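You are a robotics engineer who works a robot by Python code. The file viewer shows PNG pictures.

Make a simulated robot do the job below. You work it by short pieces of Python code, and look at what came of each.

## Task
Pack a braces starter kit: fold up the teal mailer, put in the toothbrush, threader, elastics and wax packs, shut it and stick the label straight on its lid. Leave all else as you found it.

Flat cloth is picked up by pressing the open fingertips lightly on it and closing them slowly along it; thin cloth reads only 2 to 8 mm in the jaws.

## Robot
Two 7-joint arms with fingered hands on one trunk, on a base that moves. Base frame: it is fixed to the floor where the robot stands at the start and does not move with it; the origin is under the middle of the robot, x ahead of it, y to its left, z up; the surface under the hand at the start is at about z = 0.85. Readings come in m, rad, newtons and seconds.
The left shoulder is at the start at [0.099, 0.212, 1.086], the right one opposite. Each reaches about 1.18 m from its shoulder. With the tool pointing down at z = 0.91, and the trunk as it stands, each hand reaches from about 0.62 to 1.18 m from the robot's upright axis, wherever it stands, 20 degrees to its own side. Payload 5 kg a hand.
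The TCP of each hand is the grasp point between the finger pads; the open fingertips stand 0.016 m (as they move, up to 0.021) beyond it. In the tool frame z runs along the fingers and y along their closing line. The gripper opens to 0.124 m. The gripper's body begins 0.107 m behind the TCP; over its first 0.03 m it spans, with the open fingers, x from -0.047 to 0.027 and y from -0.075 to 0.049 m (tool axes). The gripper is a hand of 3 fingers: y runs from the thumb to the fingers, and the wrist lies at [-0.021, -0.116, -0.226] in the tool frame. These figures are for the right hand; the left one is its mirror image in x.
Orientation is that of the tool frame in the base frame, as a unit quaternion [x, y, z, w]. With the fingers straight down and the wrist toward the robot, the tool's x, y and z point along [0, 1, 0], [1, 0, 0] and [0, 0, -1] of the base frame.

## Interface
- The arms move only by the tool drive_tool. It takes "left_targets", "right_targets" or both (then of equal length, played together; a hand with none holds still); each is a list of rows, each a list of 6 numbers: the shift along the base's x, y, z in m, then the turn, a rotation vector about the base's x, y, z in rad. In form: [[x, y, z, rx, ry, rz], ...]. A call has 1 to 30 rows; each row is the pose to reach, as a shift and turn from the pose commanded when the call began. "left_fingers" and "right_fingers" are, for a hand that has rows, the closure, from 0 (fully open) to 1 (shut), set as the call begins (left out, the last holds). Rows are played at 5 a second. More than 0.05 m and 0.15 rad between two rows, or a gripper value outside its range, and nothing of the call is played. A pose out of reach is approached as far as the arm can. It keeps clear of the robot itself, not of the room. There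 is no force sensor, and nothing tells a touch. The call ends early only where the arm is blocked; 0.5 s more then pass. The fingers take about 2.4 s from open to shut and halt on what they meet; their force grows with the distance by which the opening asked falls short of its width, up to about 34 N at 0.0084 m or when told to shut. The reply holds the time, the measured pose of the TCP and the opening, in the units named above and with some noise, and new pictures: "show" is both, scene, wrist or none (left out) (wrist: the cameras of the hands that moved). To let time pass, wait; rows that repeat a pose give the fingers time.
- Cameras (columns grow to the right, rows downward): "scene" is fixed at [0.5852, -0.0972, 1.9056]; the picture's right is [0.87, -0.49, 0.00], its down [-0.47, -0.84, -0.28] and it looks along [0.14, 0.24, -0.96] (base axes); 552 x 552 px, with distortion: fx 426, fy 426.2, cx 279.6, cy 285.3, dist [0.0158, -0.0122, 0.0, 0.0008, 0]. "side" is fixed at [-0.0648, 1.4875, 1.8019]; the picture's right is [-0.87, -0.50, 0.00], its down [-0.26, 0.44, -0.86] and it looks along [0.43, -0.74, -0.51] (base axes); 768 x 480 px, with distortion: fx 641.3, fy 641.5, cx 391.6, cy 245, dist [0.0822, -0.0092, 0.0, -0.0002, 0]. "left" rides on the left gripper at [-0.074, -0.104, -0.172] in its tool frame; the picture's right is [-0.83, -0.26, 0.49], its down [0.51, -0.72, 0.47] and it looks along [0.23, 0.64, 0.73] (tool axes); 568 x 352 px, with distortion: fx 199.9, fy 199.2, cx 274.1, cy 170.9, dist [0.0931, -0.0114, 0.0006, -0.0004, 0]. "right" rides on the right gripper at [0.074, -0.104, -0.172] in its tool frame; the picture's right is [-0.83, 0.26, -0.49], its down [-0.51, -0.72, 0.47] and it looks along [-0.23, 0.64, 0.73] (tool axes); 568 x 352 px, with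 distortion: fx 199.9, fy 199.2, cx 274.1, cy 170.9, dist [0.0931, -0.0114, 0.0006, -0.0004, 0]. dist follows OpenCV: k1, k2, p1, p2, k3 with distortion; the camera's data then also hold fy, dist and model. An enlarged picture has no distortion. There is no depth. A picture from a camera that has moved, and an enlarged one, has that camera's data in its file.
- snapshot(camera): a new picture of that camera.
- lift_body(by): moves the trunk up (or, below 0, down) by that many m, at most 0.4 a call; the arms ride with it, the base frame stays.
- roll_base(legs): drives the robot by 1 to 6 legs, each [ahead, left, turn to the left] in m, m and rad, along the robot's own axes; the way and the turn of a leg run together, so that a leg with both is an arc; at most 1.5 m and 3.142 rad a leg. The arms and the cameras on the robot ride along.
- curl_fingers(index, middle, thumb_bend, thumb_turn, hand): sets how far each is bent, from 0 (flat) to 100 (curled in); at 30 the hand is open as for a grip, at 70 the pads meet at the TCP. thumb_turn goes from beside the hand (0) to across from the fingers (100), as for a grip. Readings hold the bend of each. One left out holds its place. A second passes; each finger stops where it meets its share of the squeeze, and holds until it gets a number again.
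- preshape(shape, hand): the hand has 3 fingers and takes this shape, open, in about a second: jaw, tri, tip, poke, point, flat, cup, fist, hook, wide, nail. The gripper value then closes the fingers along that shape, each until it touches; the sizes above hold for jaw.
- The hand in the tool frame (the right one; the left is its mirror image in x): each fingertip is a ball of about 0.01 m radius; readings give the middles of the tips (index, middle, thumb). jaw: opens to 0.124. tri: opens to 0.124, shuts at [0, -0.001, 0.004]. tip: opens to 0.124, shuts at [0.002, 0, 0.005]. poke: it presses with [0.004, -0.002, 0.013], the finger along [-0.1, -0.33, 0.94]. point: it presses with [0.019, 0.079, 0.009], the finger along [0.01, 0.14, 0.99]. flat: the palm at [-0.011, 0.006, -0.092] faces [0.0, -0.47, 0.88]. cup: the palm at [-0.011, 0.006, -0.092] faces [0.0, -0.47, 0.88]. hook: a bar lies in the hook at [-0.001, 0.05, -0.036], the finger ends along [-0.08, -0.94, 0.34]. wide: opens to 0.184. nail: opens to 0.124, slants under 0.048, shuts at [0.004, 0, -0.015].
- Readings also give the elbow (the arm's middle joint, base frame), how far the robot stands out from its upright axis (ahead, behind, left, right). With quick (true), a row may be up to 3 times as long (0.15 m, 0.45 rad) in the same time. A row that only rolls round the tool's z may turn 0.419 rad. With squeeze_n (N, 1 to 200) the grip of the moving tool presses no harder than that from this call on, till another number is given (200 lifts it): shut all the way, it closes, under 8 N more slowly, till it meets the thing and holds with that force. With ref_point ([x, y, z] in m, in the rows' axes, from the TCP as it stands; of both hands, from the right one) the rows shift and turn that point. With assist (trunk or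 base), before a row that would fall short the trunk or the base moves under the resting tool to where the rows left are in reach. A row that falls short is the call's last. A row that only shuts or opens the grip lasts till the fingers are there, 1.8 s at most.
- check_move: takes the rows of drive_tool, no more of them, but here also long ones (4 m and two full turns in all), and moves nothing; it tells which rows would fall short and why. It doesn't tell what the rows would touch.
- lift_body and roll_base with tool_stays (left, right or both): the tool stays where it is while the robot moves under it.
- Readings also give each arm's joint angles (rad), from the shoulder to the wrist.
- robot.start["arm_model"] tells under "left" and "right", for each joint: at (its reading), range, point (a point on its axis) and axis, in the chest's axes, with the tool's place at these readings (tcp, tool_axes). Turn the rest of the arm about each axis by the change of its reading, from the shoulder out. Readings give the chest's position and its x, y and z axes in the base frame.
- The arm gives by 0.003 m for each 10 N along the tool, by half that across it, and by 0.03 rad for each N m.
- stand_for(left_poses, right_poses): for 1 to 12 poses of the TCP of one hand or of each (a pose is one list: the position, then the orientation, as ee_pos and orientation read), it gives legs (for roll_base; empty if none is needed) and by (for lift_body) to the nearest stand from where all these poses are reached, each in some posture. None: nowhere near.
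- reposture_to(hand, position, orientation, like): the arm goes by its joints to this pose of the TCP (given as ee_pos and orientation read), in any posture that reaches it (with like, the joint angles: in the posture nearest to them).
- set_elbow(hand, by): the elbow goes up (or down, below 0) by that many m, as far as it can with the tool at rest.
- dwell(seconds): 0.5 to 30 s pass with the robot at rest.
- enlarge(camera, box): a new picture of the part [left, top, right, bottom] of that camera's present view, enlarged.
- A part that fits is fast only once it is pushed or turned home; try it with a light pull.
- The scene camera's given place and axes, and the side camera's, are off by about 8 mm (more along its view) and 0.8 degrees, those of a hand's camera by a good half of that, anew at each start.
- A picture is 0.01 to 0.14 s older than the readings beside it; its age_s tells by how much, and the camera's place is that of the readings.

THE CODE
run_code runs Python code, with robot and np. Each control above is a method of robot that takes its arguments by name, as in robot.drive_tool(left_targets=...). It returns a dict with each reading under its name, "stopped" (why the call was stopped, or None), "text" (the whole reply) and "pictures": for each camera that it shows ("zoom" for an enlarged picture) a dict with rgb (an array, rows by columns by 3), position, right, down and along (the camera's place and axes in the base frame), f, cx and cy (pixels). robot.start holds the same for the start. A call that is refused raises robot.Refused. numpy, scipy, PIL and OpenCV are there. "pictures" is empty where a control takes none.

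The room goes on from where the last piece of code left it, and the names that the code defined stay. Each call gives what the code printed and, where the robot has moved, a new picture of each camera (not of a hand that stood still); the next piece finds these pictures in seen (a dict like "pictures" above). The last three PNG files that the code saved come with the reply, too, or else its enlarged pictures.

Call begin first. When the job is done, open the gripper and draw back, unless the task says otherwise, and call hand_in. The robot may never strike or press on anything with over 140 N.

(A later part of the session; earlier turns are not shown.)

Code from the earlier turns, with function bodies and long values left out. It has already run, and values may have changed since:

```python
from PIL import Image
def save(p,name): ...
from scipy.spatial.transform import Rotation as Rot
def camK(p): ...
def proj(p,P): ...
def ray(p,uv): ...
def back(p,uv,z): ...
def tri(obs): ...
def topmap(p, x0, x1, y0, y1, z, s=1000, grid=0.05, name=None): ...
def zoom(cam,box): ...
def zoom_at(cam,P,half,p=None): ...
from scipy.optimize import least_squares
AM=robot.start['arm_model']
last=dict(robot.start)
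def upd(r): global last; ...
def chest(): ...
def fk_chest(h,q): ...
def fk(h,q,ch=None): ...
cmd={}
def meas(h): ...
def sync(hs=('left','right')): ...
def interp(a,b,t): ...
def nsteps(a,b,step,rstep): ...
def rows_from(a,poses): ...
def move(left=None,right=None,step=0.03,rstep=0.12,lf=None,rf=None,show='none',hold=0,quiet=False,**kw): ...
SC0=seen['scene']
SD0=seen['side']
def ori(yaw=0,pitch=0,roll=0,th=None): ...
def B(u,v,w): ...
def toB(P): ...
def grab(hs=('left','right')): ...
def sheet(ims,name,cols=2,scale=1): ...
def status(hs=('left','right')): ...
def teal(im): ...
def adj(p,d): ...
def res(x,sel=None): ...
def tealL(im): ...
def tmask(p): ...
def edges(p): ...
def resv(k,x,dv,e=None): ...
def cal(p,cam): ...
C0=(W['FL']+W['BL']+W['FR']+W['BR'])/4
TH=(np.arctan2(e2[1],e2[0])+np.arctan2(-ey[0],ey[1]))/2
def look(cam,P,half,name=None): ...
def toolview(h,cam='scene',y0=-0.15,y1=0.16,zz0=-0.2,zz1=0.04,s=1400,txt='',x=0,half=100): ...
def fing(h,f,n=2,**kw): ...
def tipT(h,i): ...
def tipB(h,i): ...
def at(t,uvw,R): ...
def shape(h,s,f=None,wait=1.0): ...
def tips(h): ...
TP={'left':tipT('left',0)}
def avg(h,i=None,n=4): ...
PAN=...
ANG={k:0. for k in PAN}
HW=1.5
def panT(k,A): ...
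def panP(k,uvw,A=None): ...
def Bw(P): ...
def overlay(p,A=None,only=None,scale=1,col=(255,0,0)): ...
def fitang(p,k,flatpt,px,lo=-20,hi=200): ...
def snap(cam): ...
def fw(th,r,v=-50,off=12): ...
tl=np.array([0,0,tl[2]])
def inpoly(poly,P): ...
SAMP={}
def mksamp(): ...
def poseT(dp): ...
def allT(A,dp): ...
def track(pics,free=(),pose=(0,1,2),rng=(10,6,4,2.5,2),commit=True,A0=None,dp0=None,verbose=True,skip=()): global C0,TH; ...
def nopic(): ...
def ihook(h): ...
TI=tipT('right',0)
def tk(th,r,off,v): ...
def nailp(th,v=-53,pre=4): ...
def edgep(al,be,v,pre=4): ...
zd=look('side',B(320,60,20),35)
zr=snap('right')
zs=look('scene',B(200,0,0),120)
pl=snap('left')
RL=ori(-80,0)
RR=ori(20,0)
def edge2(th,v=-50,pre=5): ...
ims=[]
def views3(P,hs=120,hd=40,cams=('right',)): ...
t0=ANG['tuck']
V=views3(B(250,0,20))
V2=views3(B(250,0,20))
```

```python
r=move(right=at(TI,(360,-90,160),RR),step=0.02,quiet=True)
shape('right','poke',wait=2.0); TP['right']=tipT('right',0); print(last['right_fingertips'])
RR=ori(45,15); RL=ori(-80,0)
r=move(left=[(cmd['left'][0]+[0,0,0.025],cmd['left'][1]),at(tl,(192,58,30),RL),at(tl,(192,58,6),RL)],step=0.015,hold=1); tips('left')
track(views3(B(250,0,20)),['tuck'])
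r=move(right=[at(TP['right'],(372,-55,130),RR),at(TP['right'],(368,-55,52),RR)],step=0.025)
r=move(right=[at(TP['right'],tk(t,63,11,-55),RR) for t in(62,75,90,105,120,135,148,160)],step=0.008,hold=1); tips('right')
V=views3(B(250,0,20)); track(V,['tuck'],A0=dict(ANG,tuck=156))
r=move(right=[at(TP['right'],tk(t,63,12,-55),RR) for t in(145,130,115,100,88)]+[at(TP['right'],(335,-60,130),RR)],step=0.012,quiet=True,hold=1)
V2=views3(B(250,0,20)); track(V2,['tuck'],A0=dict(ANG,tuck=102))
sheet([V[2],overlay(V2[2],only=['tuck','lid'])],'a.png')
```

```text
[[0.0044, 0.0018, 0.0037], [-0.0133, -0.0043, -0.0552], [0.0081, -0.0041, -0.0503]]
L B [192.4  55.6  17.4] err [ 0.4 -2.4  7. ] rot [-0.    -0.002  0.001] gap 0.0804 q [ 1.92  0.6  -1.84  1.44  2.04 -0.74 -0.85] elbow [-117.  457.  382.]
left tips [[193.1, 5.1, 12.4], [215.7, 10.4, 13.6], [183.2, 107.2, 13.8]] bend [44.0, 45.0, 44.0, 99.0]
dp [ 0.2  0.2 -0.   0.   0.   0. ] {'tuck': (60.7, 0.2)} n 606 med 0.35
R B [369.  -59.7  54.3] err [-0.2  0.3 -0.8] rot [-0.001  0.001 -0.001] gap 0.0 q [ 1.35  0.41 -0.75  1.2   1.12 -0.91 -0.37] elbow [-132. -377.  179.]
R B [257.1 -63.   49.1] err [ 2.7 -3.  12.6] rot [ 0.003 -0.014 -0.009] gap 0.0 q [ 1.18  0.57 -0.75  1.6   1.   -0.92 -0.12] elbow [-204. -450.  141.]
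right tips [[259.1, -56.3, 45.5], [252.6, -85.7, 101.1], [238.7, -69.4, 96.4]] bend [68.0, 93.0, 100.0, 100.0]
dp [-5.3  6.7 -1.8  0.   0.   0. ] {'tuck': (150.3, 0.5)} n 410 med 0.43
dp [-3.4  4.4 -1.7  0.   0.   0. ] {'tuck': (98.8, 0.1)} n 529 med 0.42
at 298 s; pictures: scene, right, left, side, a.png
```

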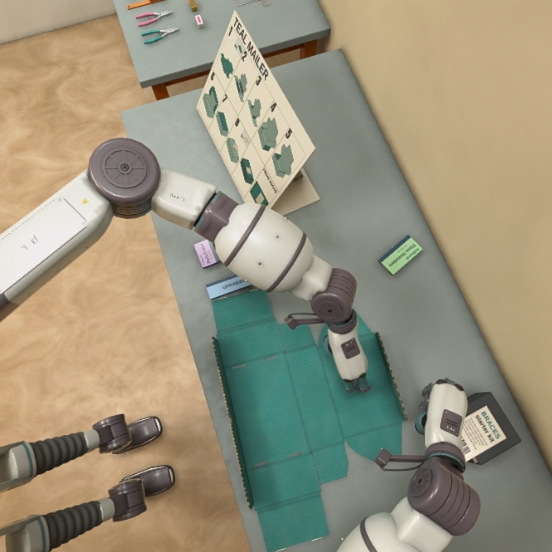

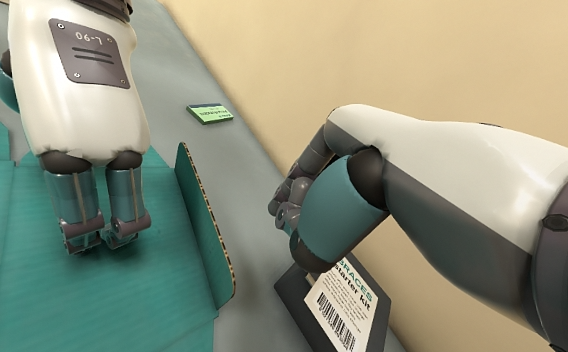

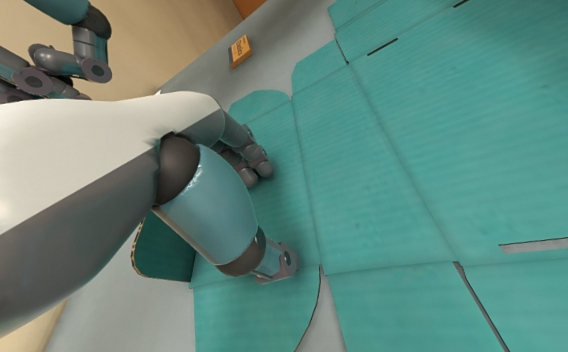

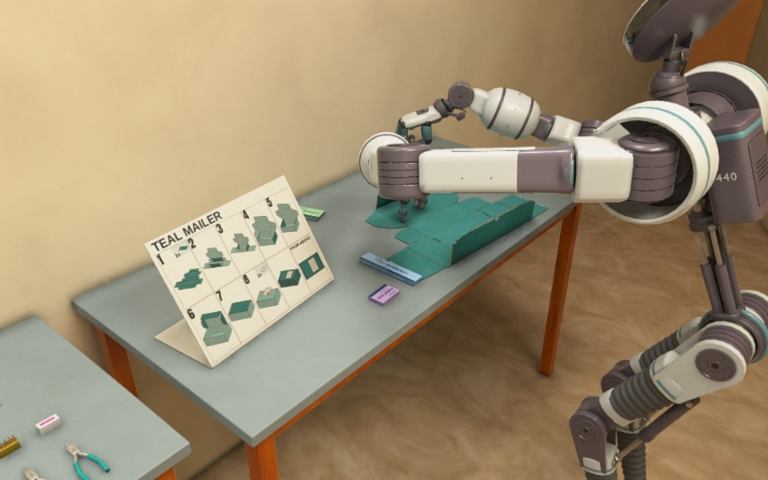

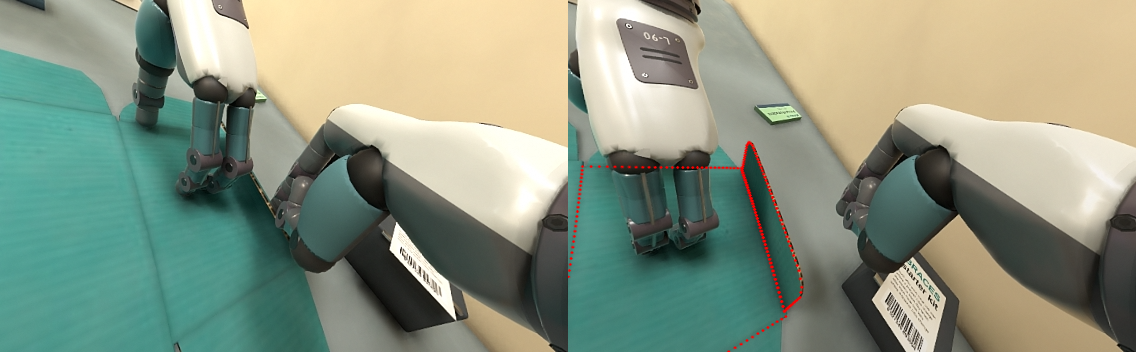

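```python
print(C0,np.degrees(TH))
RL=ori(-80,0); RR=ori(45,15)
r=move(left=[(cmd['left'][0]+[0,0,0.025],cmd['left'][1]),at(tl,(140,25,30),RL),at(tl,(140,25,7),RL)],step=0.015,hold=1); tips('left')
track(views3(B(250,0,20)),['tuck'])
r=move(right=[at(TP['right'],(325,-55,120),RR),at(TP['right'],tk(90,63,12,-55),RR)],step=0.02,quiet=True)
for seg in[(105,120,135,148),(155,),(162,)]:
    r=move(right=[at(TP['right'],tk(t,63,11,-55),RR) for t in seg],step=0.008,hold=1)
    V=views3(B(250,0,20)); track(V,['tuck'],A0=dict(ANG,tuck=seg[-1]-3))
    if np.linalg.norm(meas('right')[0]-cmd['right'][0])>0.006: break
r=move(right=[at(TP['right'],tk(t,63,12,-55),RR) for t in(145,130,115,100,88)]+[at(TP['right'],(335,-60,130),RR)],step=0.012,quiet=True,hold=1)
V2=views3(B(250,0,20)); track(V2,['tuck'],A0=dict(ANG,tuck=104))
sheet([V[2],overlay(V2[2],only=['tuck','lid'])],'a.png')
```

```text
[ 0.5671 -0.0846  0.851 ] -15.192018548740172
L B [140.9  21.4  16.4] err [ 0.9 -3.6  5. ] rot [-0.004 -0.008  0.005] gap 0.0785 q [ 1.94  0.62 -1.88  1.61  1.95 -0.69 -0.74] elbow [-141.  448.  388.]
left tips [[141.9, -29.1, 11.5], [164.7, -24.6, 12.7], [131.9, 72.2, 13.0]] bend [44.0, 45.0, 45.0, 99.0]
dp [ 0.4  0.5 -0.   0.   0.   0. ] {'tuck': (99.1, 0.1)} n 503 med 0.49
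R B [263.9 -62.8  48.3] err [ 1.7 -2.8  1. ] rot [-0.    -0.008 -0.   ] gap 0.0 q [ 1.17  0.59 -0.76  1.65  0.92 -0.92 -0.02] elbow [-169. -477.  142.]
dp [-4.5  4.4 -1.5  0.   0.   0. ] {'tuck': (139.7, 0.2)} n 378 med 0.44
R B [261.2 -62.6  48.1] err [ 3.7 -2.7  6.9] rot [ 0.001 -0.015 -0.004] gap 0.0 q [ 1.15  0.6  -0.75  1.68  0.91 -0.92 -0.  ] elbow [-161. -493.  138.]
dp [-5.1  4.8 -1.3  0.   0.   0. ] {'tuck': (139.6, 0.2)} n 370 med 0.49
dp [-1.6  2.4 -0.8  0.   0.   0. ] {'tuck': (105.8, 0.1)} n 442 med 0.41
at 309 s; pictures: scene, right, left, side, a.png
```

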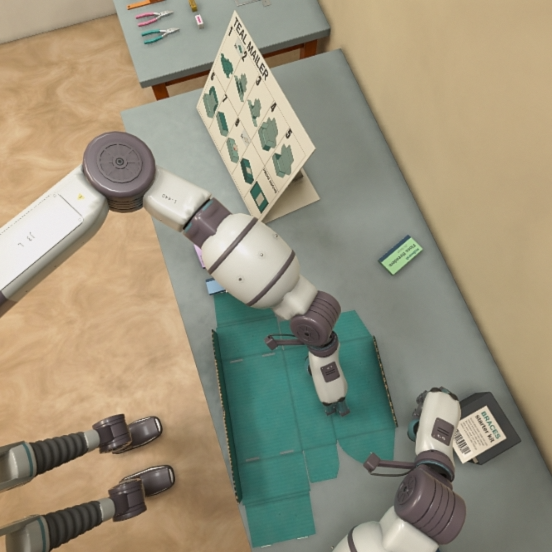

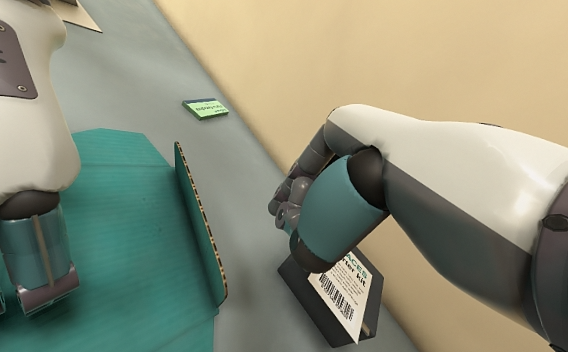

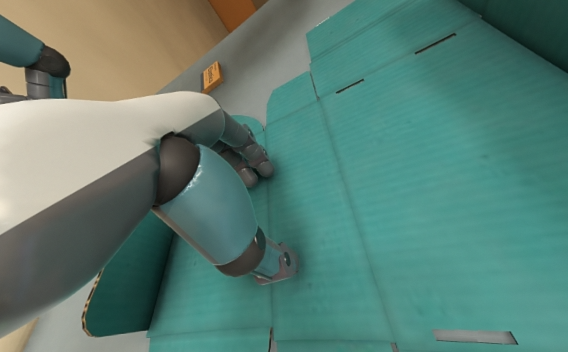

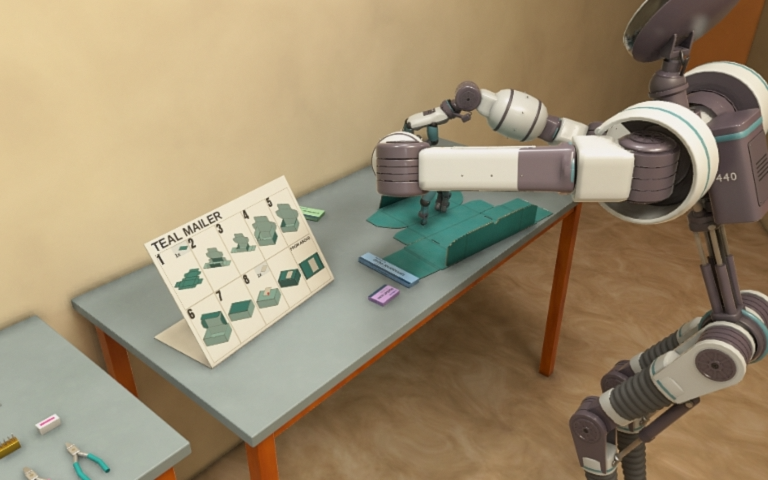

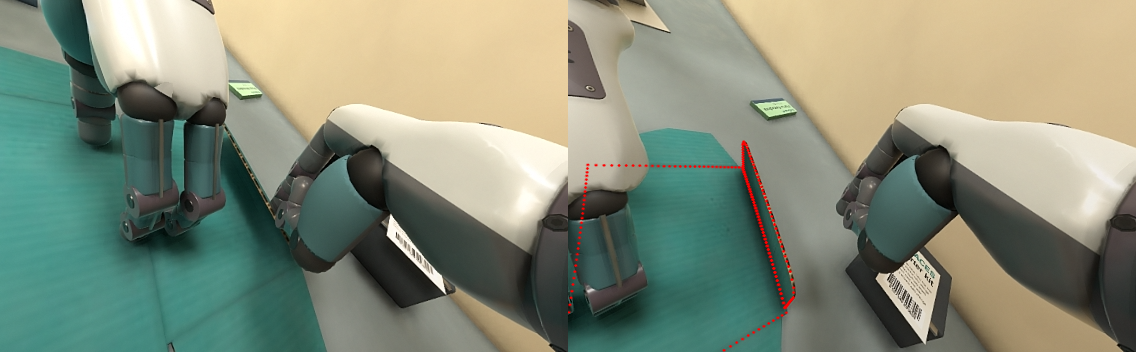

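```python
r=move(right=at(TP['right'],(250,-200,200),ori(20,15)),step=0.035,quiet=True)
def drag(h,Cn,THn,step=0.008):
    global C0,TH
    dR=Rot.from_euler('z',THn-TH); p,R=cmd[h]; Cn=np.array([Cn[0],Cn[1],C0[2]])
    r=move(**{h:(Cn+dR.apply(p-C0),dR*R)},step=step,rstep=0.03,hold=1,quiet=True)
    C0=Cn;TH=THn; status([h])
r=move(left=(cmd['left'][0]+[0,0,0.002],cmd['left'][1]),quiet=True)
drag('left',(0.572,-0.135),np.radians(-10.3))
V=[look('scene',B(80,0,0),150),look('side',B(100,0,0),70),snap('left'),snap('right')]
track(V,['tuck','front'],rng=(20,12,8,5,3,2)); print(C0,np.degrees(TH))
Image.fromarray(overlay(V[0])).save('a.png')
```

```text
L B [149.9  19.5  16.8] err [ 0.5 -2.5  3.4] rot [-0.006 -0.004  0.002] gap 0.0798 q [ 1.97  0.54 -1.94  1.57  1.88 -0.58 -0.51] elbow [-97. 474. 409.]
dp [-22.3  61.1  -8.5   0.    0.    0. ] {'tuck': (107.1, 0.1), 'front': (88.9, 0.1)} n 1174 med 0.34
[ 0.561 -0.071  0.851] -18.77525046558726
at 313 s; pictures: scene, right, left, side, a.png
```

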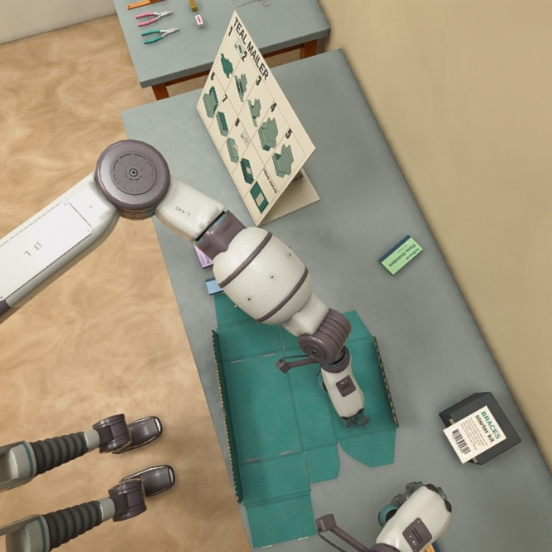

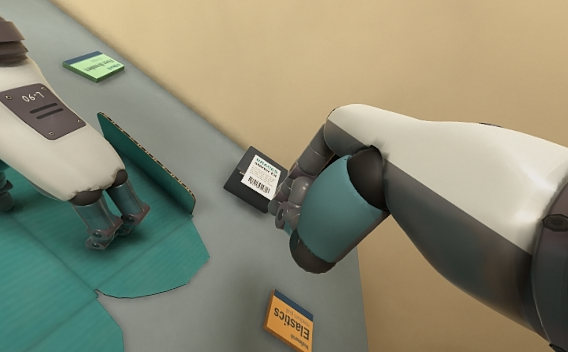

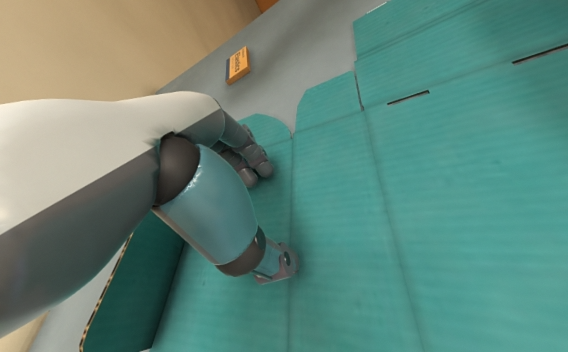

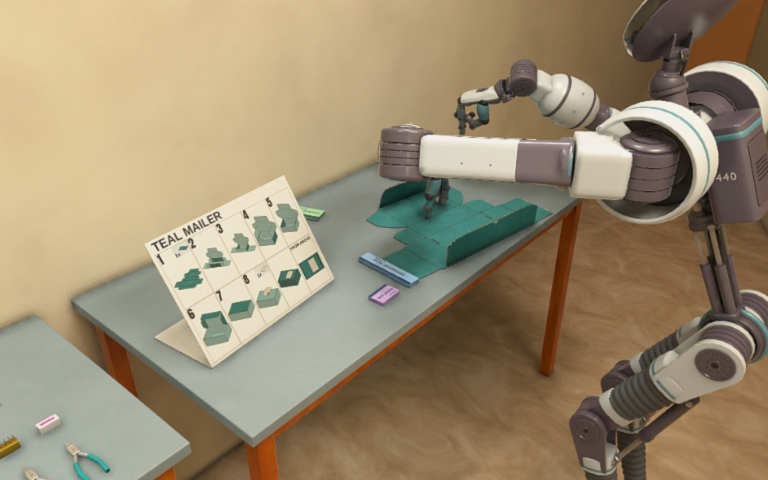

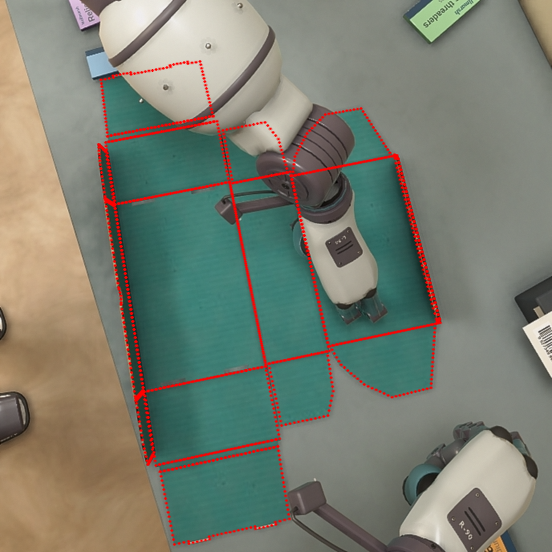

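```python
ANG['tuck']=106.5
r=move(left=[(cmd['left'][0]+[0,0,0.05],cmd['left'][1]),at(tl,(60,110,150),ori(-70,0))],step=0.03,quiet=True)
shape('right','jaw',0.55,wait=0.5); print(last['right_finger_gap'])
RR=ori(0,16)
G=np.array(tk(106.5,52,0,-50)); Z3=np.array([0,0,0.004])
up=np.array([np.cos(np.radians(106.5)),0,np.sin(np.radians(106.5))])
r=move(right=[at(Z3,G+up*120+[0,-40,0],RR),at(Z3,G+up*60,RR),at(Z3,G,RR)],step=0.025,hold=1)
fing('right',1.0,8,squeeze_n=20); print(last['right_finger_gap'],last['right_fingertips'])
track([look('scene',B(80,0,0),150),snap('right')],['tuck'])
drag('right',(0.572,-0.135),np.radians(-10.3))
V=[look('scene',B(80,0,0),150),look('side',B(100,0,0),70),snap('left'),snap('right')]
track(V,['tuck','front'],rng=(20,12,8,5,3,2)); print(C0,np.degrees(TH))
Image.fromarray(overlay(V[0])).save('a.png')
```

```text
0.0558
R B [292.5 -50.4  54.4] err [-0.3 -0.4 -0.8] rot [-0.     0.005 -0.002] gap 0.0558 q [ 1.18  0.44 -0.86  1.73  0.09 -1.39  0.98] elbow [-116. -427.  119.]
0.0001 [[0.0075, 0.0057, 0.005], [-0.016, 0.0065, 0.0049], [-0.0004, -0.0107, 0.0043]]
dp [-3.1  1.2 -0.5  0.   0.   0. ] {'tuck': (104.7, 0.2)} n 380 med 0.3
R B [296.4 -48.2  54.9] err [ 0.1  0.5 -0.3] rot [0.004 0.003 0.001] gap 0.0001 q [ 1.22  0.47 -0.84  1.64  0.23 -1.2   0.83] elbow [-195. -361.  136.]
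dp [ 1.  18.5 -3.3  0.   0.   0. ] {'tuck': (101.5, 0.1), 'front': (88.6, 0.1)} n 1238 med 0.4
[ 0.5763 -0.117   0.851 ] -13.5601718999312
at 330 s; pictures: scene, right, left, side, a.png
```

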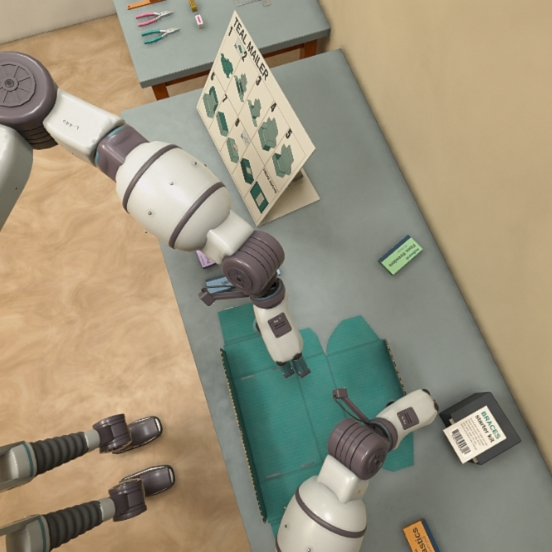

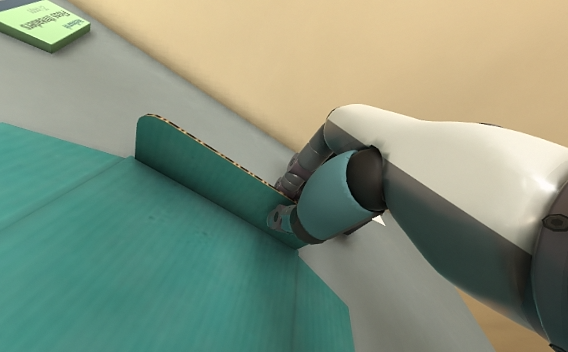

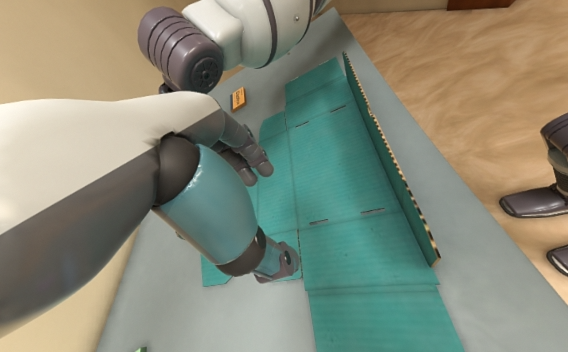

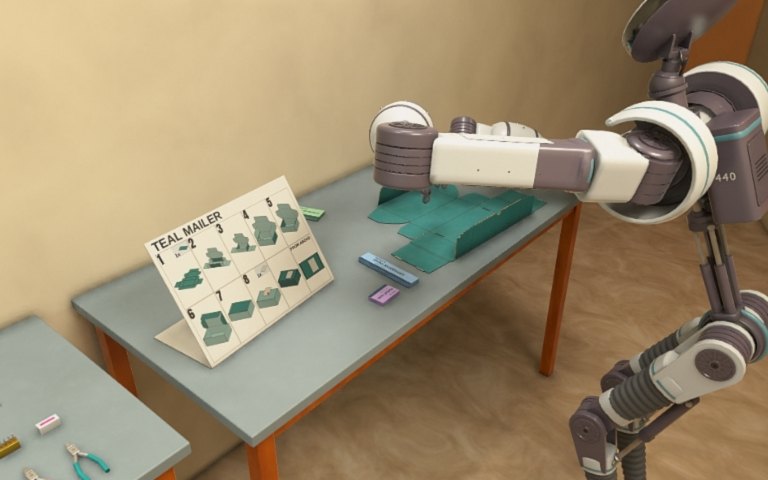

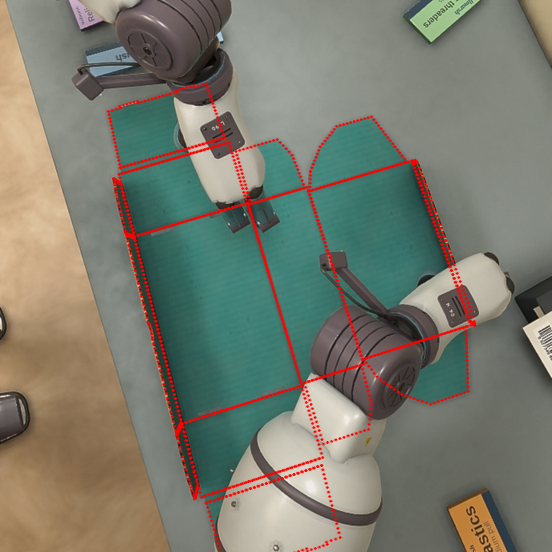

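```python
p,R=cmd['right']; r=move(right=(p,Rot.from_euler('z',np.radians(4))*R),rstep=0.02,quiet=True,hold=1)
upd(robot.set_elbow(hand='right',by=0.15)); status(['right'])
V=[look('scene',B(80,0,0),150),snap('left'),snap('right')]; track(V,['tuck'],rng=(20,12,8,5,3,2))
RL=ori(-85,0)
r=move(left=[at(tl,(40,58,100),RL),at(tl,(40,58,28),RL),at(tl,(40,58,7),RL)],step=0.015,hold=1); tips('left')
V=[look('scene',B(80,0,0),150),snap('left'),snap('right')]; track(V,['tuck'])
def about(pose,P0,axisB,deg,deg_o=None,shift=(0,0,0)):
    ax=Rot.from_euler('z',TH).apply(axisB); Rr=Rot.from_rotvec(ax*np.radians(deg)); Ro=Rot.from_rotvec(ax*np.radians(deg if deg_o is None else deg_o))
    c=B(*P0); return (c+Rr.apply(pose[0]-c+Rot.from_euler('z',TH).apply(shift)/1000),Ro*pose[1])
P0=cmd['right']
for seg in[(5,10,16,22,28),(34,40,46,52)]:
    r=move(right=[about(P0,(78.3,0,1.5),(0,-1,0),a,a*0.8,shift=(min(a/10,2),0,0)) for a in seg],step=0.012,hold=1)
    V=[look('scene',B(80,0,50),150),snap('left'),snap('right'),look('side',B(150,0,50),70)]; track(V,['back','lid','tuck'],A0=dict(ANG,back=seg[-1]-5,lid=8))
sheet([overlay(V[1]),overlay(V[3])],'a.png')
```

```text
R B [299.4 -49.6  54. ] err [ 0.8  0.7 -1.2] rot [ 0.004 -0.004 -0.001] gap 0.0001 q [ 1.64  0.66 -1.45  1.65  0.44 -1.    1.21] elbow [-121. -457.  287.]
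dp [ -3.1 -28.8   5.5   0.    0.    0. ] {'tuck': (100.9, 0.2)} n 712 med 0.78
L B [41.  54.9 17. ] err [ 1.  -3.1  5.6] rot [-0.004 -0.004  0.005] gap 0.0795 q [ 2.03  0.68 -2.02  1.89  1.71 -0.53 -0.39] elbow [-106.  550.  422.]
left tips [[37.2, 4.3, 12.0], [61.6, 7.3, 12.8], [35.3, 106.5, 13.4]] bend [44.0, 45.0, 45.0, 99.0]
dp [ 3.4 -3.1 -0.3  0.   0.   0. ] {'tuck': (109.0, 0.3)} n 154 med 0.94
R B [244.6 -46.7 151.7] err [-1.6 -1.1  0.1] rot [ 0.003  0.002 -0.   ] gap 0.0001 q [ 1.56  0.78 -1.4   1.96 -0.06 -1.1   1.44] elbow [-205. -455.  276.]
dp [2.2 1.6 1.  0.  0.  0. ] {'back': (19.8, 0.5), 'lid': (14.7, 0.9), 'tuck': (102.8, 0.5)} n 193 med 0.96
R B [168.5 -53.6 204.6] err [-0.3 -1.5  0. ] rot [ 0.002 -0.006 -0.   ] gap 0.0001 q [ 1.42  0.87 -1.4   2.17 -0.54 -1.2   1.6 ] elbow [-264. -483.  252.]
dp [1.7 2.4 0.4 0.  0.  0. ] {'back': (47.9, 0.9), 'lid': (4.0, 1.5), 'tuck': (102.4, 0.6)} n 182 med 0.59
at 342 s; pictures: scene, right, left, side, a.png
```

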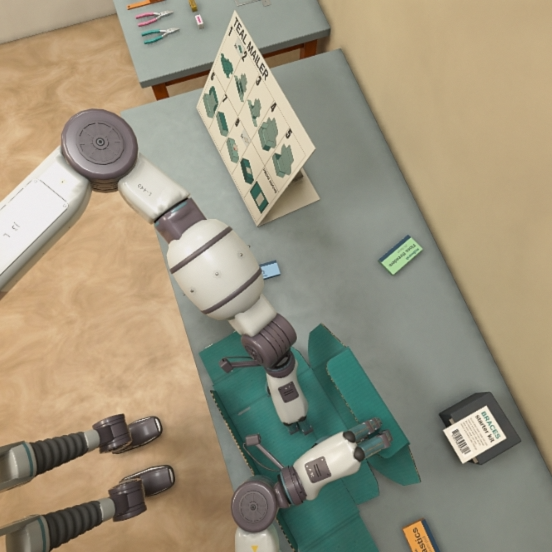

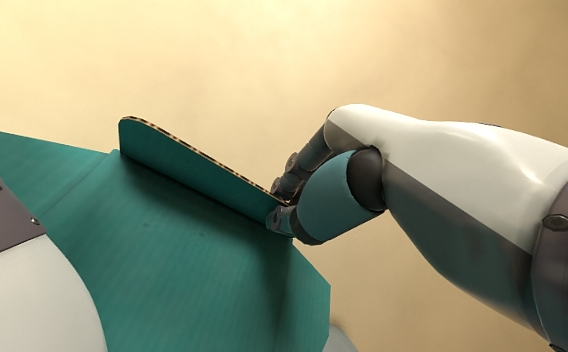

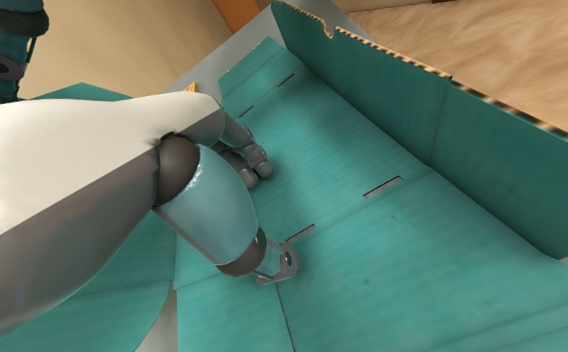

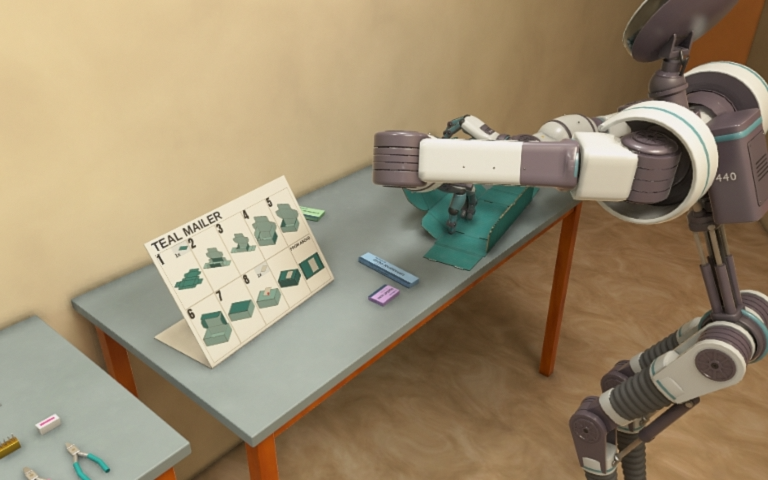

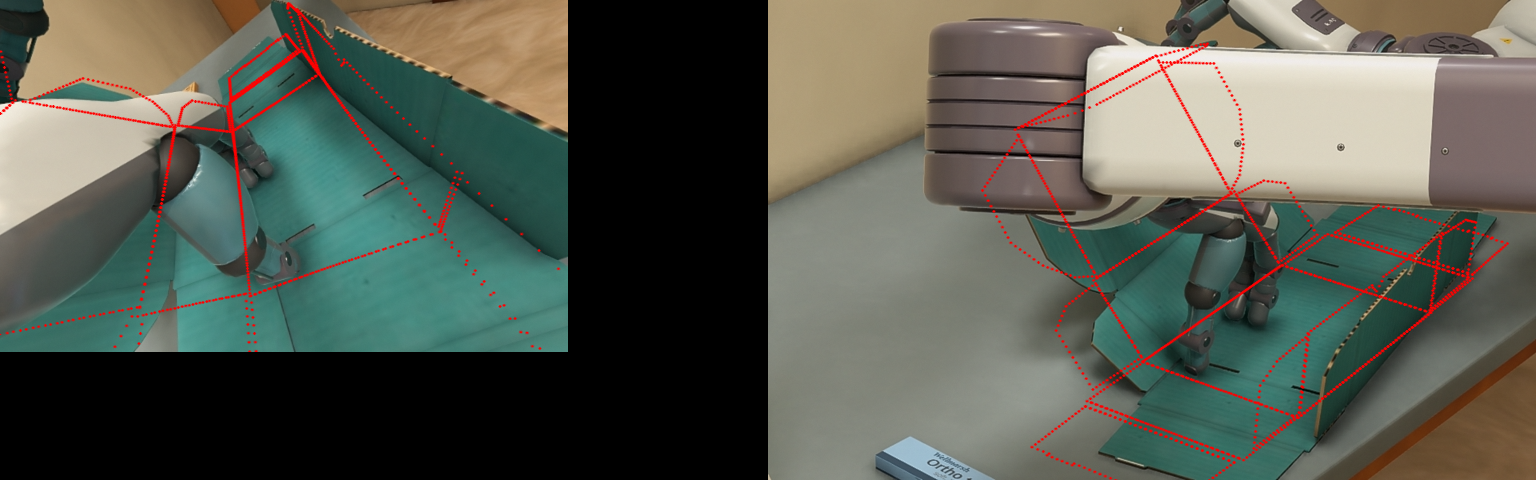

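```python
def setpose(obs):
    """obs: list of (world point, (u,v))"""
    global C0,TH
    Pw=np.array([o[0][:2] for o in obs]); Q=np.array([o[1] for o in obs])/1000.
    a=Pw-Pw.mean(0); b=Q-Q.mean(0); TH=np.arctan2((b[:,0]*a[:,1]-b[:,1]*a[:,0]).sum(),(a*b).sum())
    c,s=np.cos(TH),np.sin(TH); m=Pw.mean(0)-np.array([[c,-s],[s,c]])@Q.mean(0); C0=np.array([m[0],m[1],0.851])
    print('pose',C0,np.degrees(TH),'res',np.round(toB(np.array([o[0] for o in obs]))[:,:2]-Q*1000,1).tolist())
pl=snap('left'); bp=lambda p,uv:back(p,[uv],0.854)[0]
setpose([(bp(pl,(431,166)),(-77,118)),(bp(pl,(276,284)),(78,118)),(bp(pl,(298,63)),(-77,-118))])
V=[look('scene',B(80,0,50),150),snap('left'),snap('right'),look('side',B(50,0,50),70)]
track(V,['back','lid','tuck'],A0=dict(ANG,back=45,lid=10),rng=(15,10,6,4,2.5,2)); print(C0,np.degrees(TH)); status(); tips('left')
sheet([overlay(V[0]),overlay(V[3])],'a.png')
```

```text
pose [ 0.5655 -0.1703  0.851 ] 4.586366699271424 res [[3.6, 0.7], [4.4, 12.3], [-8.1, -13.0]]
dp [-4.4 -4.9 -3.9  0.   0.   0. ] {'back': (34.8, 0.2), 'lid': (25.7, 0.3), 'tuck': (93.0, 0.2)} n 1002 med 0.48
[ 0.5614 -0.1756  0.851 ] 0.7266576099655818
L B [54.  80.4 18.3] err [ 0.1 -2.1  6.9] rot [-0.014 -0.008  0.003] gap 0.0796 q [ 2.02  0.68 -2.02  1.89  1.71 -0.52 -0.4 ] elbow [-12. 588. 424.]
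R B [170.1 -48.1 204.6] err [-0.5 -1.5  0. ] rot [ 0.002 -0.006 -0.   ] gap 0.0001 q [ 1.42  0.87 -1.4   2.17 -0.54 -1.2   1.6 ] elbow [-319. -412.  252.]
left tips [[43.0, 32.0, 14.3], [66.7, 30.0, 14.0], [56.0, 132.4, 15.1]] bend [44.0, 45.0, 44.0, 99.0]
at 342 s; pictures: a.png
```

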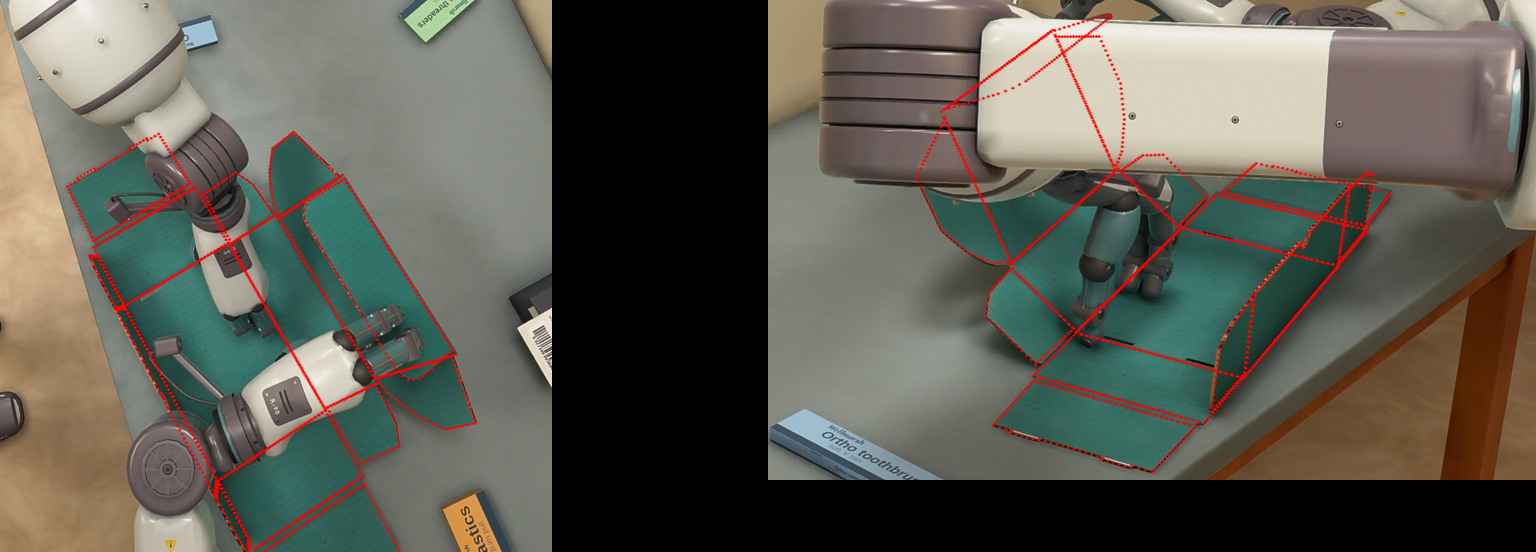

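```python
P1=cmd['right']
r=move(right=[about(P1,(78.3,0,1.5),(0,-1,0),-a,-a*0.7) for a in(8,16,24,30)],step=0.012,hold=1,quiet=True)
fing('right',0.5,5,squeeze_n=200)
p,R=cmd['right']; r=move(right=[(p+R.apply([0,0,-0.06]),R),(B(200,-150,260),ori(10,15))],step=0.02)
V=[look('scene',B(80,0,50),150),snap('left'),snap('right'),look('side',B(150,0,50),70)]
track(V,['back','lid','tuck'],A0=dict(ANG,back=13,lid=7,tuck=104),rng=(20,12,8,5,3,2)); print(C0,np.degrees(TH))
sheet([overlay(V[0]),overlay(V[3])],'a.png')
```

```text
R B [ 198.7 -151.4  259.3] err [-1.3 -1.4 -0.7] rot [ 0.005 -0.001  0.002] gap 0.06 q [ 1.92  1.   -1.43  1.88  1.04 -0.88  0.68] elbow [-328. -454.  409.]
dp [ 0.9 -0.9  0.7  0.   0.   0. ] {'back': (6.8, 0.3), 'lid': (6.1, 0.5), 'tuck': (103.1, 0.2)} n 1186 med 0.42
[ 0.5623 -0.1765  0.851 ] 1.4478262330432605
at 351 s; pictures: scene, right, side, a.png
```

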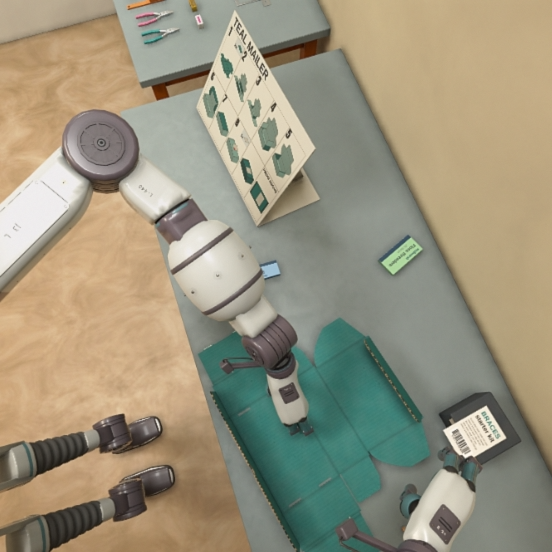

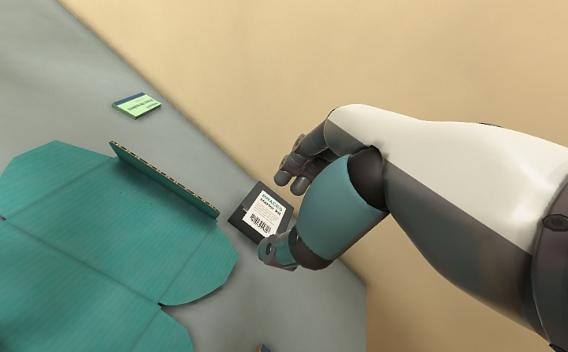

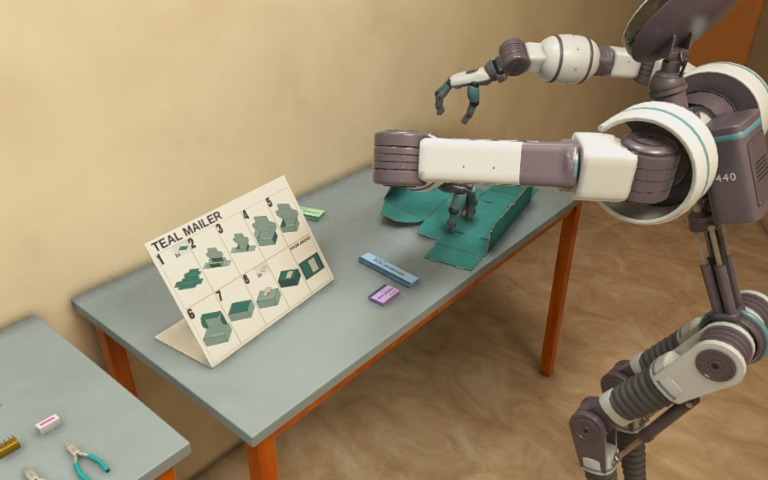

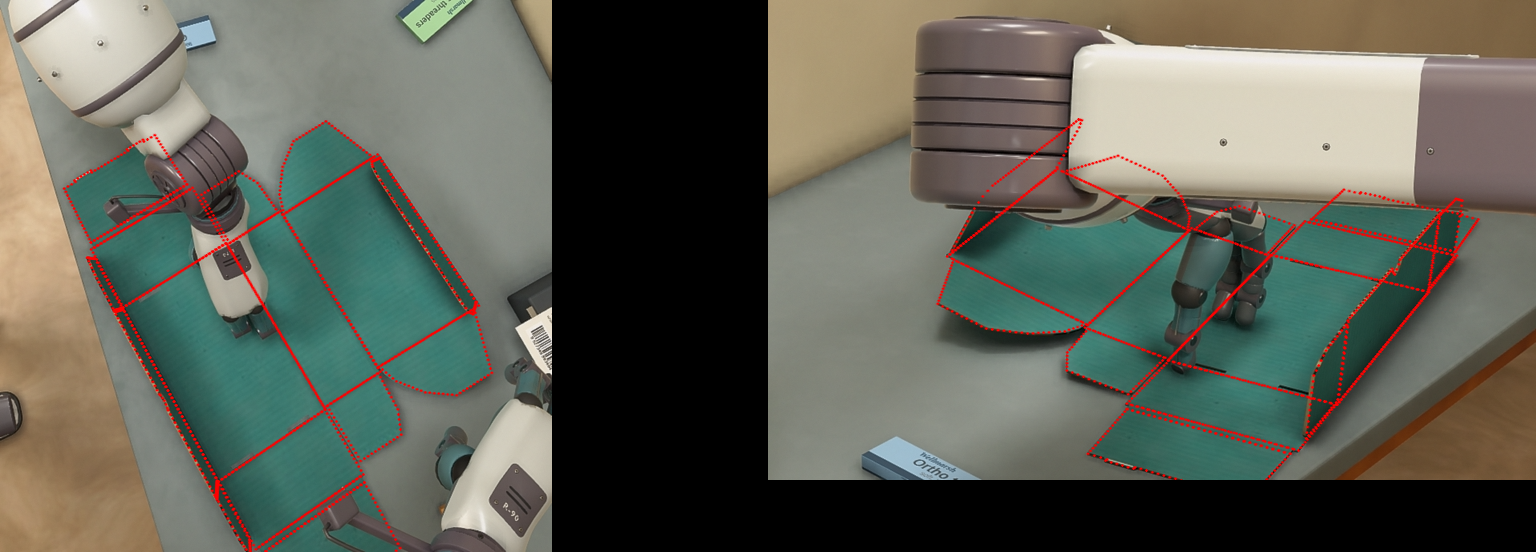

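```python
sc=cal(SC0,'scene'); sd=cal(SD0,'side')
CARD=np.array([tri([(sc,a),(sd,b)])[0] for a,b in[((236,9),(143,243)),((315,148),(285,176)),((257,226),(334,281)),((196,106),(213,367))]])
print(CARD, toB(CARD))
def seg_pts(a,b,r,n=6): return [(np.array(a)+(np.array(b)-np.array(a))*t,r) for t in np.linspace(0,1,n)]
def hand_spheres(h,pose=None,tipsT=None):
    p,R=pose or meas(h); m=np.array([1 if h=='right' else -1,1,1]); T=[np.array(t)*m for t in (tipsT or last[h+'_fingertips'])]
    S=[]
    for x in(-0.012,0.006): S+=[('palm',)+s for s in seg_pts((x-0.006,-0.062,-0.15),(x,0.028,-0.104),0.022)]
    S+=[('wrist',)+s for s in seg_pts((-0.021,-0.116,-0.226),(-0.019,-0.075,-0.17),0.04,3)]+[('drum',np.array((-0.021,-0.116,-0.226)),0.062)]
    S+=[('cam',)+s for s in seg_pts((0.078,-0.112,-0.182),(0.01,-0.095,-0.19),0.016,4)]
    S+=[('index',)+s for s in seg_pts((0.011,0.04,-0.097),T[0],0.011)]+[('middle',)+s for s in seg_pts((-0.015,0.04,-0.097),T[1],0.011)]
    S+=[('thumb',)+s for s in seg_pts((0.005,-0.033,-0.118),T[2],0.014)]
    return [(n,p+R.apply(c*m),r) for n,c,r in S]
def arm_spheres(h,q=None):
    _,_,J=fk(h,last[h+'_joint angles'] if q is None else q); e=J[3]; w=J[5]
    return [('upper',)+s for s in seg_pts(J[1],e,0.06,8)]+[('elbow',e,0.075)]+[('fore',e+(w-e)*t,r) for t,r in[(.15,.05),(.3,.05),(.45,.065),(.55,.078),(.65,.078),(.75,.065),(.88,.05)]]
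cu=np.linspace(0,1,15); CARDP=np.array([CARD[0]*(1-a)*(1-b)+CARD[1]*a*(1-b)+CARD[2]*a*b+CARD[3]*(1-a)*b for a in cu for b in cu])
DISP=np.array([[x,y,z] for x in np.linspace(0.88,1.04,9) for y in np.linspace(-0.43,-0.285,8) for z in(0.87,0.90,0.93)])
def boxpts(A=None,skip=()):
    out={}
    for k,(par,hp,d,poly) in PAN.items():
        if k in skip: continue
        poly=np.array(poly,float); lo=poly.min(0);hi=poly.max(0)
        g=np.array([(u,v) for u in np.arange(lo[0],hi[0],6) for v in np.arange(lo[1],hi[1],6)]); g=g[inpoly(poly,g)]
        g=np.r_[g,SAMP[k][0],poly]; out[k]=Bw(panP(k,np.c_[g,np.full(len(g),HW)],A))
    return out
def clear(h,pose=None,A=None,q=None,arm=True,thr=25,other=True,tipsT=None,ret=False):
    S=hand_spheres(h,pose,tipsT)+(arm_spheres(h,q) if arm and (pose is None or q is not None) else [])
    Cc=np.array([s[1] for s in S]); rr=np.array([s[2] for s in S]); nm=np.array([s[0] for s in S])
    obs=dict(boxpts(A),card=CARDP,disp=DISP); res={}
    for k,P in obs.items():
        d=np.linalg.norm(Cc[:,None]-P[None],axis=2).min(1)-rr
        for n in set(nm): res[(n,k)]=d[nm==n].min()
    onT=(Cc[:,0]-0.437+0.18*(Cc[:,1]+0.08)*-1>-0.04)
    d=np.where(onT,Cc[:,2]-rr-0.851,1)
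    for n in set(nm): res[(n,'table')]=d[nm==n].min()
    if other:
        o='left' if h=='right' else 'right'; S2=hand_spheres(o,other if isinstance(other,tuple) else None)+([] if isinstance(other,tuple) else arm_spheres(o))
        for n2,c2,r2 in S2:
            d=np.linalg.norm(Cc-c2,axis=1)-rr-r2; j=d.argmin(); key=(nm[j],'other.'+n2); res[key]=min(res.get(key,9),d[j])
    out=sorted([(int(round(v*1000)),str(a),b) for (a,b),v in res.items() if v*1000<thr])
    if ret: return out
    print(h,'clear:',' '.join('%s-%s:%d'%(a,b,v) for v,a,b in out))
def ik(h,pose,q0=None):
    q0=np.array(last[h+'_joint angles'] if q0 is None else q0,float); rg=np.array(AM[h]['range']); ch=chest()
    def f(q):
        p,R,_=fk(h,q,ch); return np.r_[(p-pose[0])*100,(Rot.from_matrix(R)*pose[1].inv()).as_rotvec()*20,(q-q0)*0.1]
    s=least_squares(f,np.clip(q0,rg[:,0]+.03,rg[:,1]-.03),bounds=(rg[:,0]+.02,rg[:,1]-.02)); return s.x,np.linalg.norm(s.fun[:3])*10,np.linalg.norm(s.fun[3:6])/20
clear('left');clear('right')
TF=np.array([-0.0155,0.1186,-0.031])
for yaw,u in[(-90,240),(-105,145),(-110,40)]:
    ps=at(TF,(u,95,12),ori(yaw,22)); q,e,er=ik('left',ps); print(np.round(q,2),e,er); clear('left',ps,q=q,thr=60,other=False,tipsT=[TF,[0.0148,0.1305,-0.024],[-0.125,-0.005,-0.093]])
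nopic()
```

```text
[[0.9588 0.7446 1.1161]
 [0.9254 0.3272 1.1139]
 [0.7771 0.3407 0.8504]
 [0.8041 0.7561 0.8596]] [[419.6132 910.7727 265.0771]
 [375.7139 494.3386 262.9264]
 [227.798  511.5676  -0.6146]
 [265.2742 926.1365   8.5764]]
left clear: thumb-sideL:-1 middle-base:0 index-base:1 middle-table:1 thumb-table:1 index-table:2 middle-back:6 thumb-base:6 thumb-ebL:15 thumb-back:16
right clear: 
[ 1.46  0.75 -1.38  1.22  2.36 -0.84 -1.48] 0.006652853820403938 8.793056260057802e-05
left clear: index-dustL:-9 middle-dustL:-8 middle-table:-1 index-table:1 index-lid:3 palm-dustL:3 middle-lid:8 thumb-table:9 palm-table:24 wrist-table:28 thumb-ebL:32 middle-tuck:33 drum-table:43 thumb-inL:48 cam-table:50 thumb-sideL:50 thumb-topL:51 fore-card:52 drum-card:58 index-tuck:58 thumb-dustL:59
[ 1.49  0.76 -1.44  1.3   2.39 -0.99 -1.6 ] 0.006040626802353856 8.210765248776669e-05
left clear: index-back:-8 middle-lid:-8 middle-dustL:-4 index-ebL:-2 middle-table:-1 index-table:1 index-lid:2 index-dustL:3 middle-back:4 thumb-inL:8 thumb-table:9 palm-dustL:10 middle-ebL:17 palm-table:24 wrist-table:28 palm-ebL:33 thumb-topL:36 drum-table:43 thumb-sideL:43 cam-table:50 index-base:57 thumb-ebL:57
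[ 1.48  0.87 -1.52  1.57  2.37 -0.89 -1.58] 0.004886493887941006 8.050924870867435e-05
left clear: middle-base:-2 middle-table:-1 index-base:0 index-table:1 middle-back:6 index-sideL:7 thumb-inL:8 thumb-table:9 middle-ebL:11 middle-sideL:12 palm-ebL:19 palm-sideL:23 index-back:24 index-ebL:24 palm-table:24 palm-topL:25 palm-inL:27 wrist-table:28 index-topL:35 index-inL:39 thumb-topL:42 drum-table:43 middle-topL:47 thumb-sideL:48 cam-table:50 middle-inL:51 thumb-ebL:58
at 351 s; pictures: n.png
```

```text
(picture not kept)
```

```python
r=move(left=[(cmd['left'][0]+[0,0,0.06],cmd['left'][1]),(B(60,260,200),ori(-80,10))],step=0.03,quiet=True)
shape('right','poke',wait=0.5)
upd(robot.preshape(shape='jaw',hand='left')); upd(robot.curl_fingers(index=0,middle=0,thumb_bend=45,thumb_turn=0,hand='left')); upd(robot.dwell(seconds=2.5))
print(last['left_fingertips'],last['right_fingertips']); TF=tipT('left',0); TP['right']=tipT('right',0)
V=[look('scene',B(80,0,50),150),snap('left'),snap('right')]; track(V,['back','lid','tuck'])
RR=ori(35,20); hold=at(TP['right'],(35,55,8),RR)
for b in(60,100): clear('right',hold,dict(ANG,back=b,lid=14),other=False)
r=move(right=[at(TP['right'],(60,-60,200),RR),at(TP['right'],(35,55,150),RR),at(TP['right'],(35,55,30),RR)],step=0.03)
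r=move(right=hold,step=0.008,hold=1); tips('right'); clear('right')
r=move(left=[at(TF,(200,230,150),ori(-90,15)),at(TF,(243,215,70),ori(-90,20))],step=0.025); clear('left',thr=50)
nopic()
```

```text
[[-0.0155, 0.119, -0.0296], [0.0155, 0.1311, -0.0242], [-0.0922, -0.06, -0.0272]] [[0.0022, 0.0142, 0.0066], [-0.0133, -0.0039, -0.056], [0.0511, 0.0439, -0.0367]]
dp [-0.3 -0.4  0.   0.   0.   0. ] {'back': (0.1, 0.2), 'lid': (6.8, 0.4), 'tuck': (103.2, 0.2)} n 824 med 0.55
right clear: index-base:-4 index-table:-3 wrist-front:22
right clear: wrist-tuck:-8 index-base:-4 index-table:-3 drum-tuck:-1 middle-lid:2 palm-lid:2 index-lid:16 palm-tuck:21 wrist-front:22
R B [24.6 43.8 29.6] err [ 1.2 -0.5 -1.7] rot [-0.     0.003 -0.003] gap 0.0001 q [ 1.43  0.98 -1.47  2.2   0.46 -0.6   0.79] elbow [-370. -436.  270.]
R B [24.2 43.8 11.1] err [ 0.8 -0.5  1.8] rot [ 0.001 -0.002 -0.001] gap 0.0001 q [ 1.38  0.98 -1.46  2.18  0.42 -0.58  0.8 ] elbow [-370. -433.  259.]
right tips [[33.2, 54.4, 8.1], [13.0, 19.7, 62.3], [19.1, 103.0, 61.4]] bend [62.0, 93.0, 0.0, 9.0]
right clear: index-base:-4 index-table:-3 wrist-front:23
L B [256.5 316.6   0.9] err [-2.  -0.1 -0.6] rot [ 0.001 -0.002 -0.001] gap 0.1685 q [ 1.64  0.95 -1.57  1.3   2.53 -0.92 -1.55] elbow [-90. 701. 319.]
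left clear: drum-card:-19 wrist-card:3 fore-card:41 middle-dustL:45
at 370 s; pictures: scene, right, left, side, n.png
```

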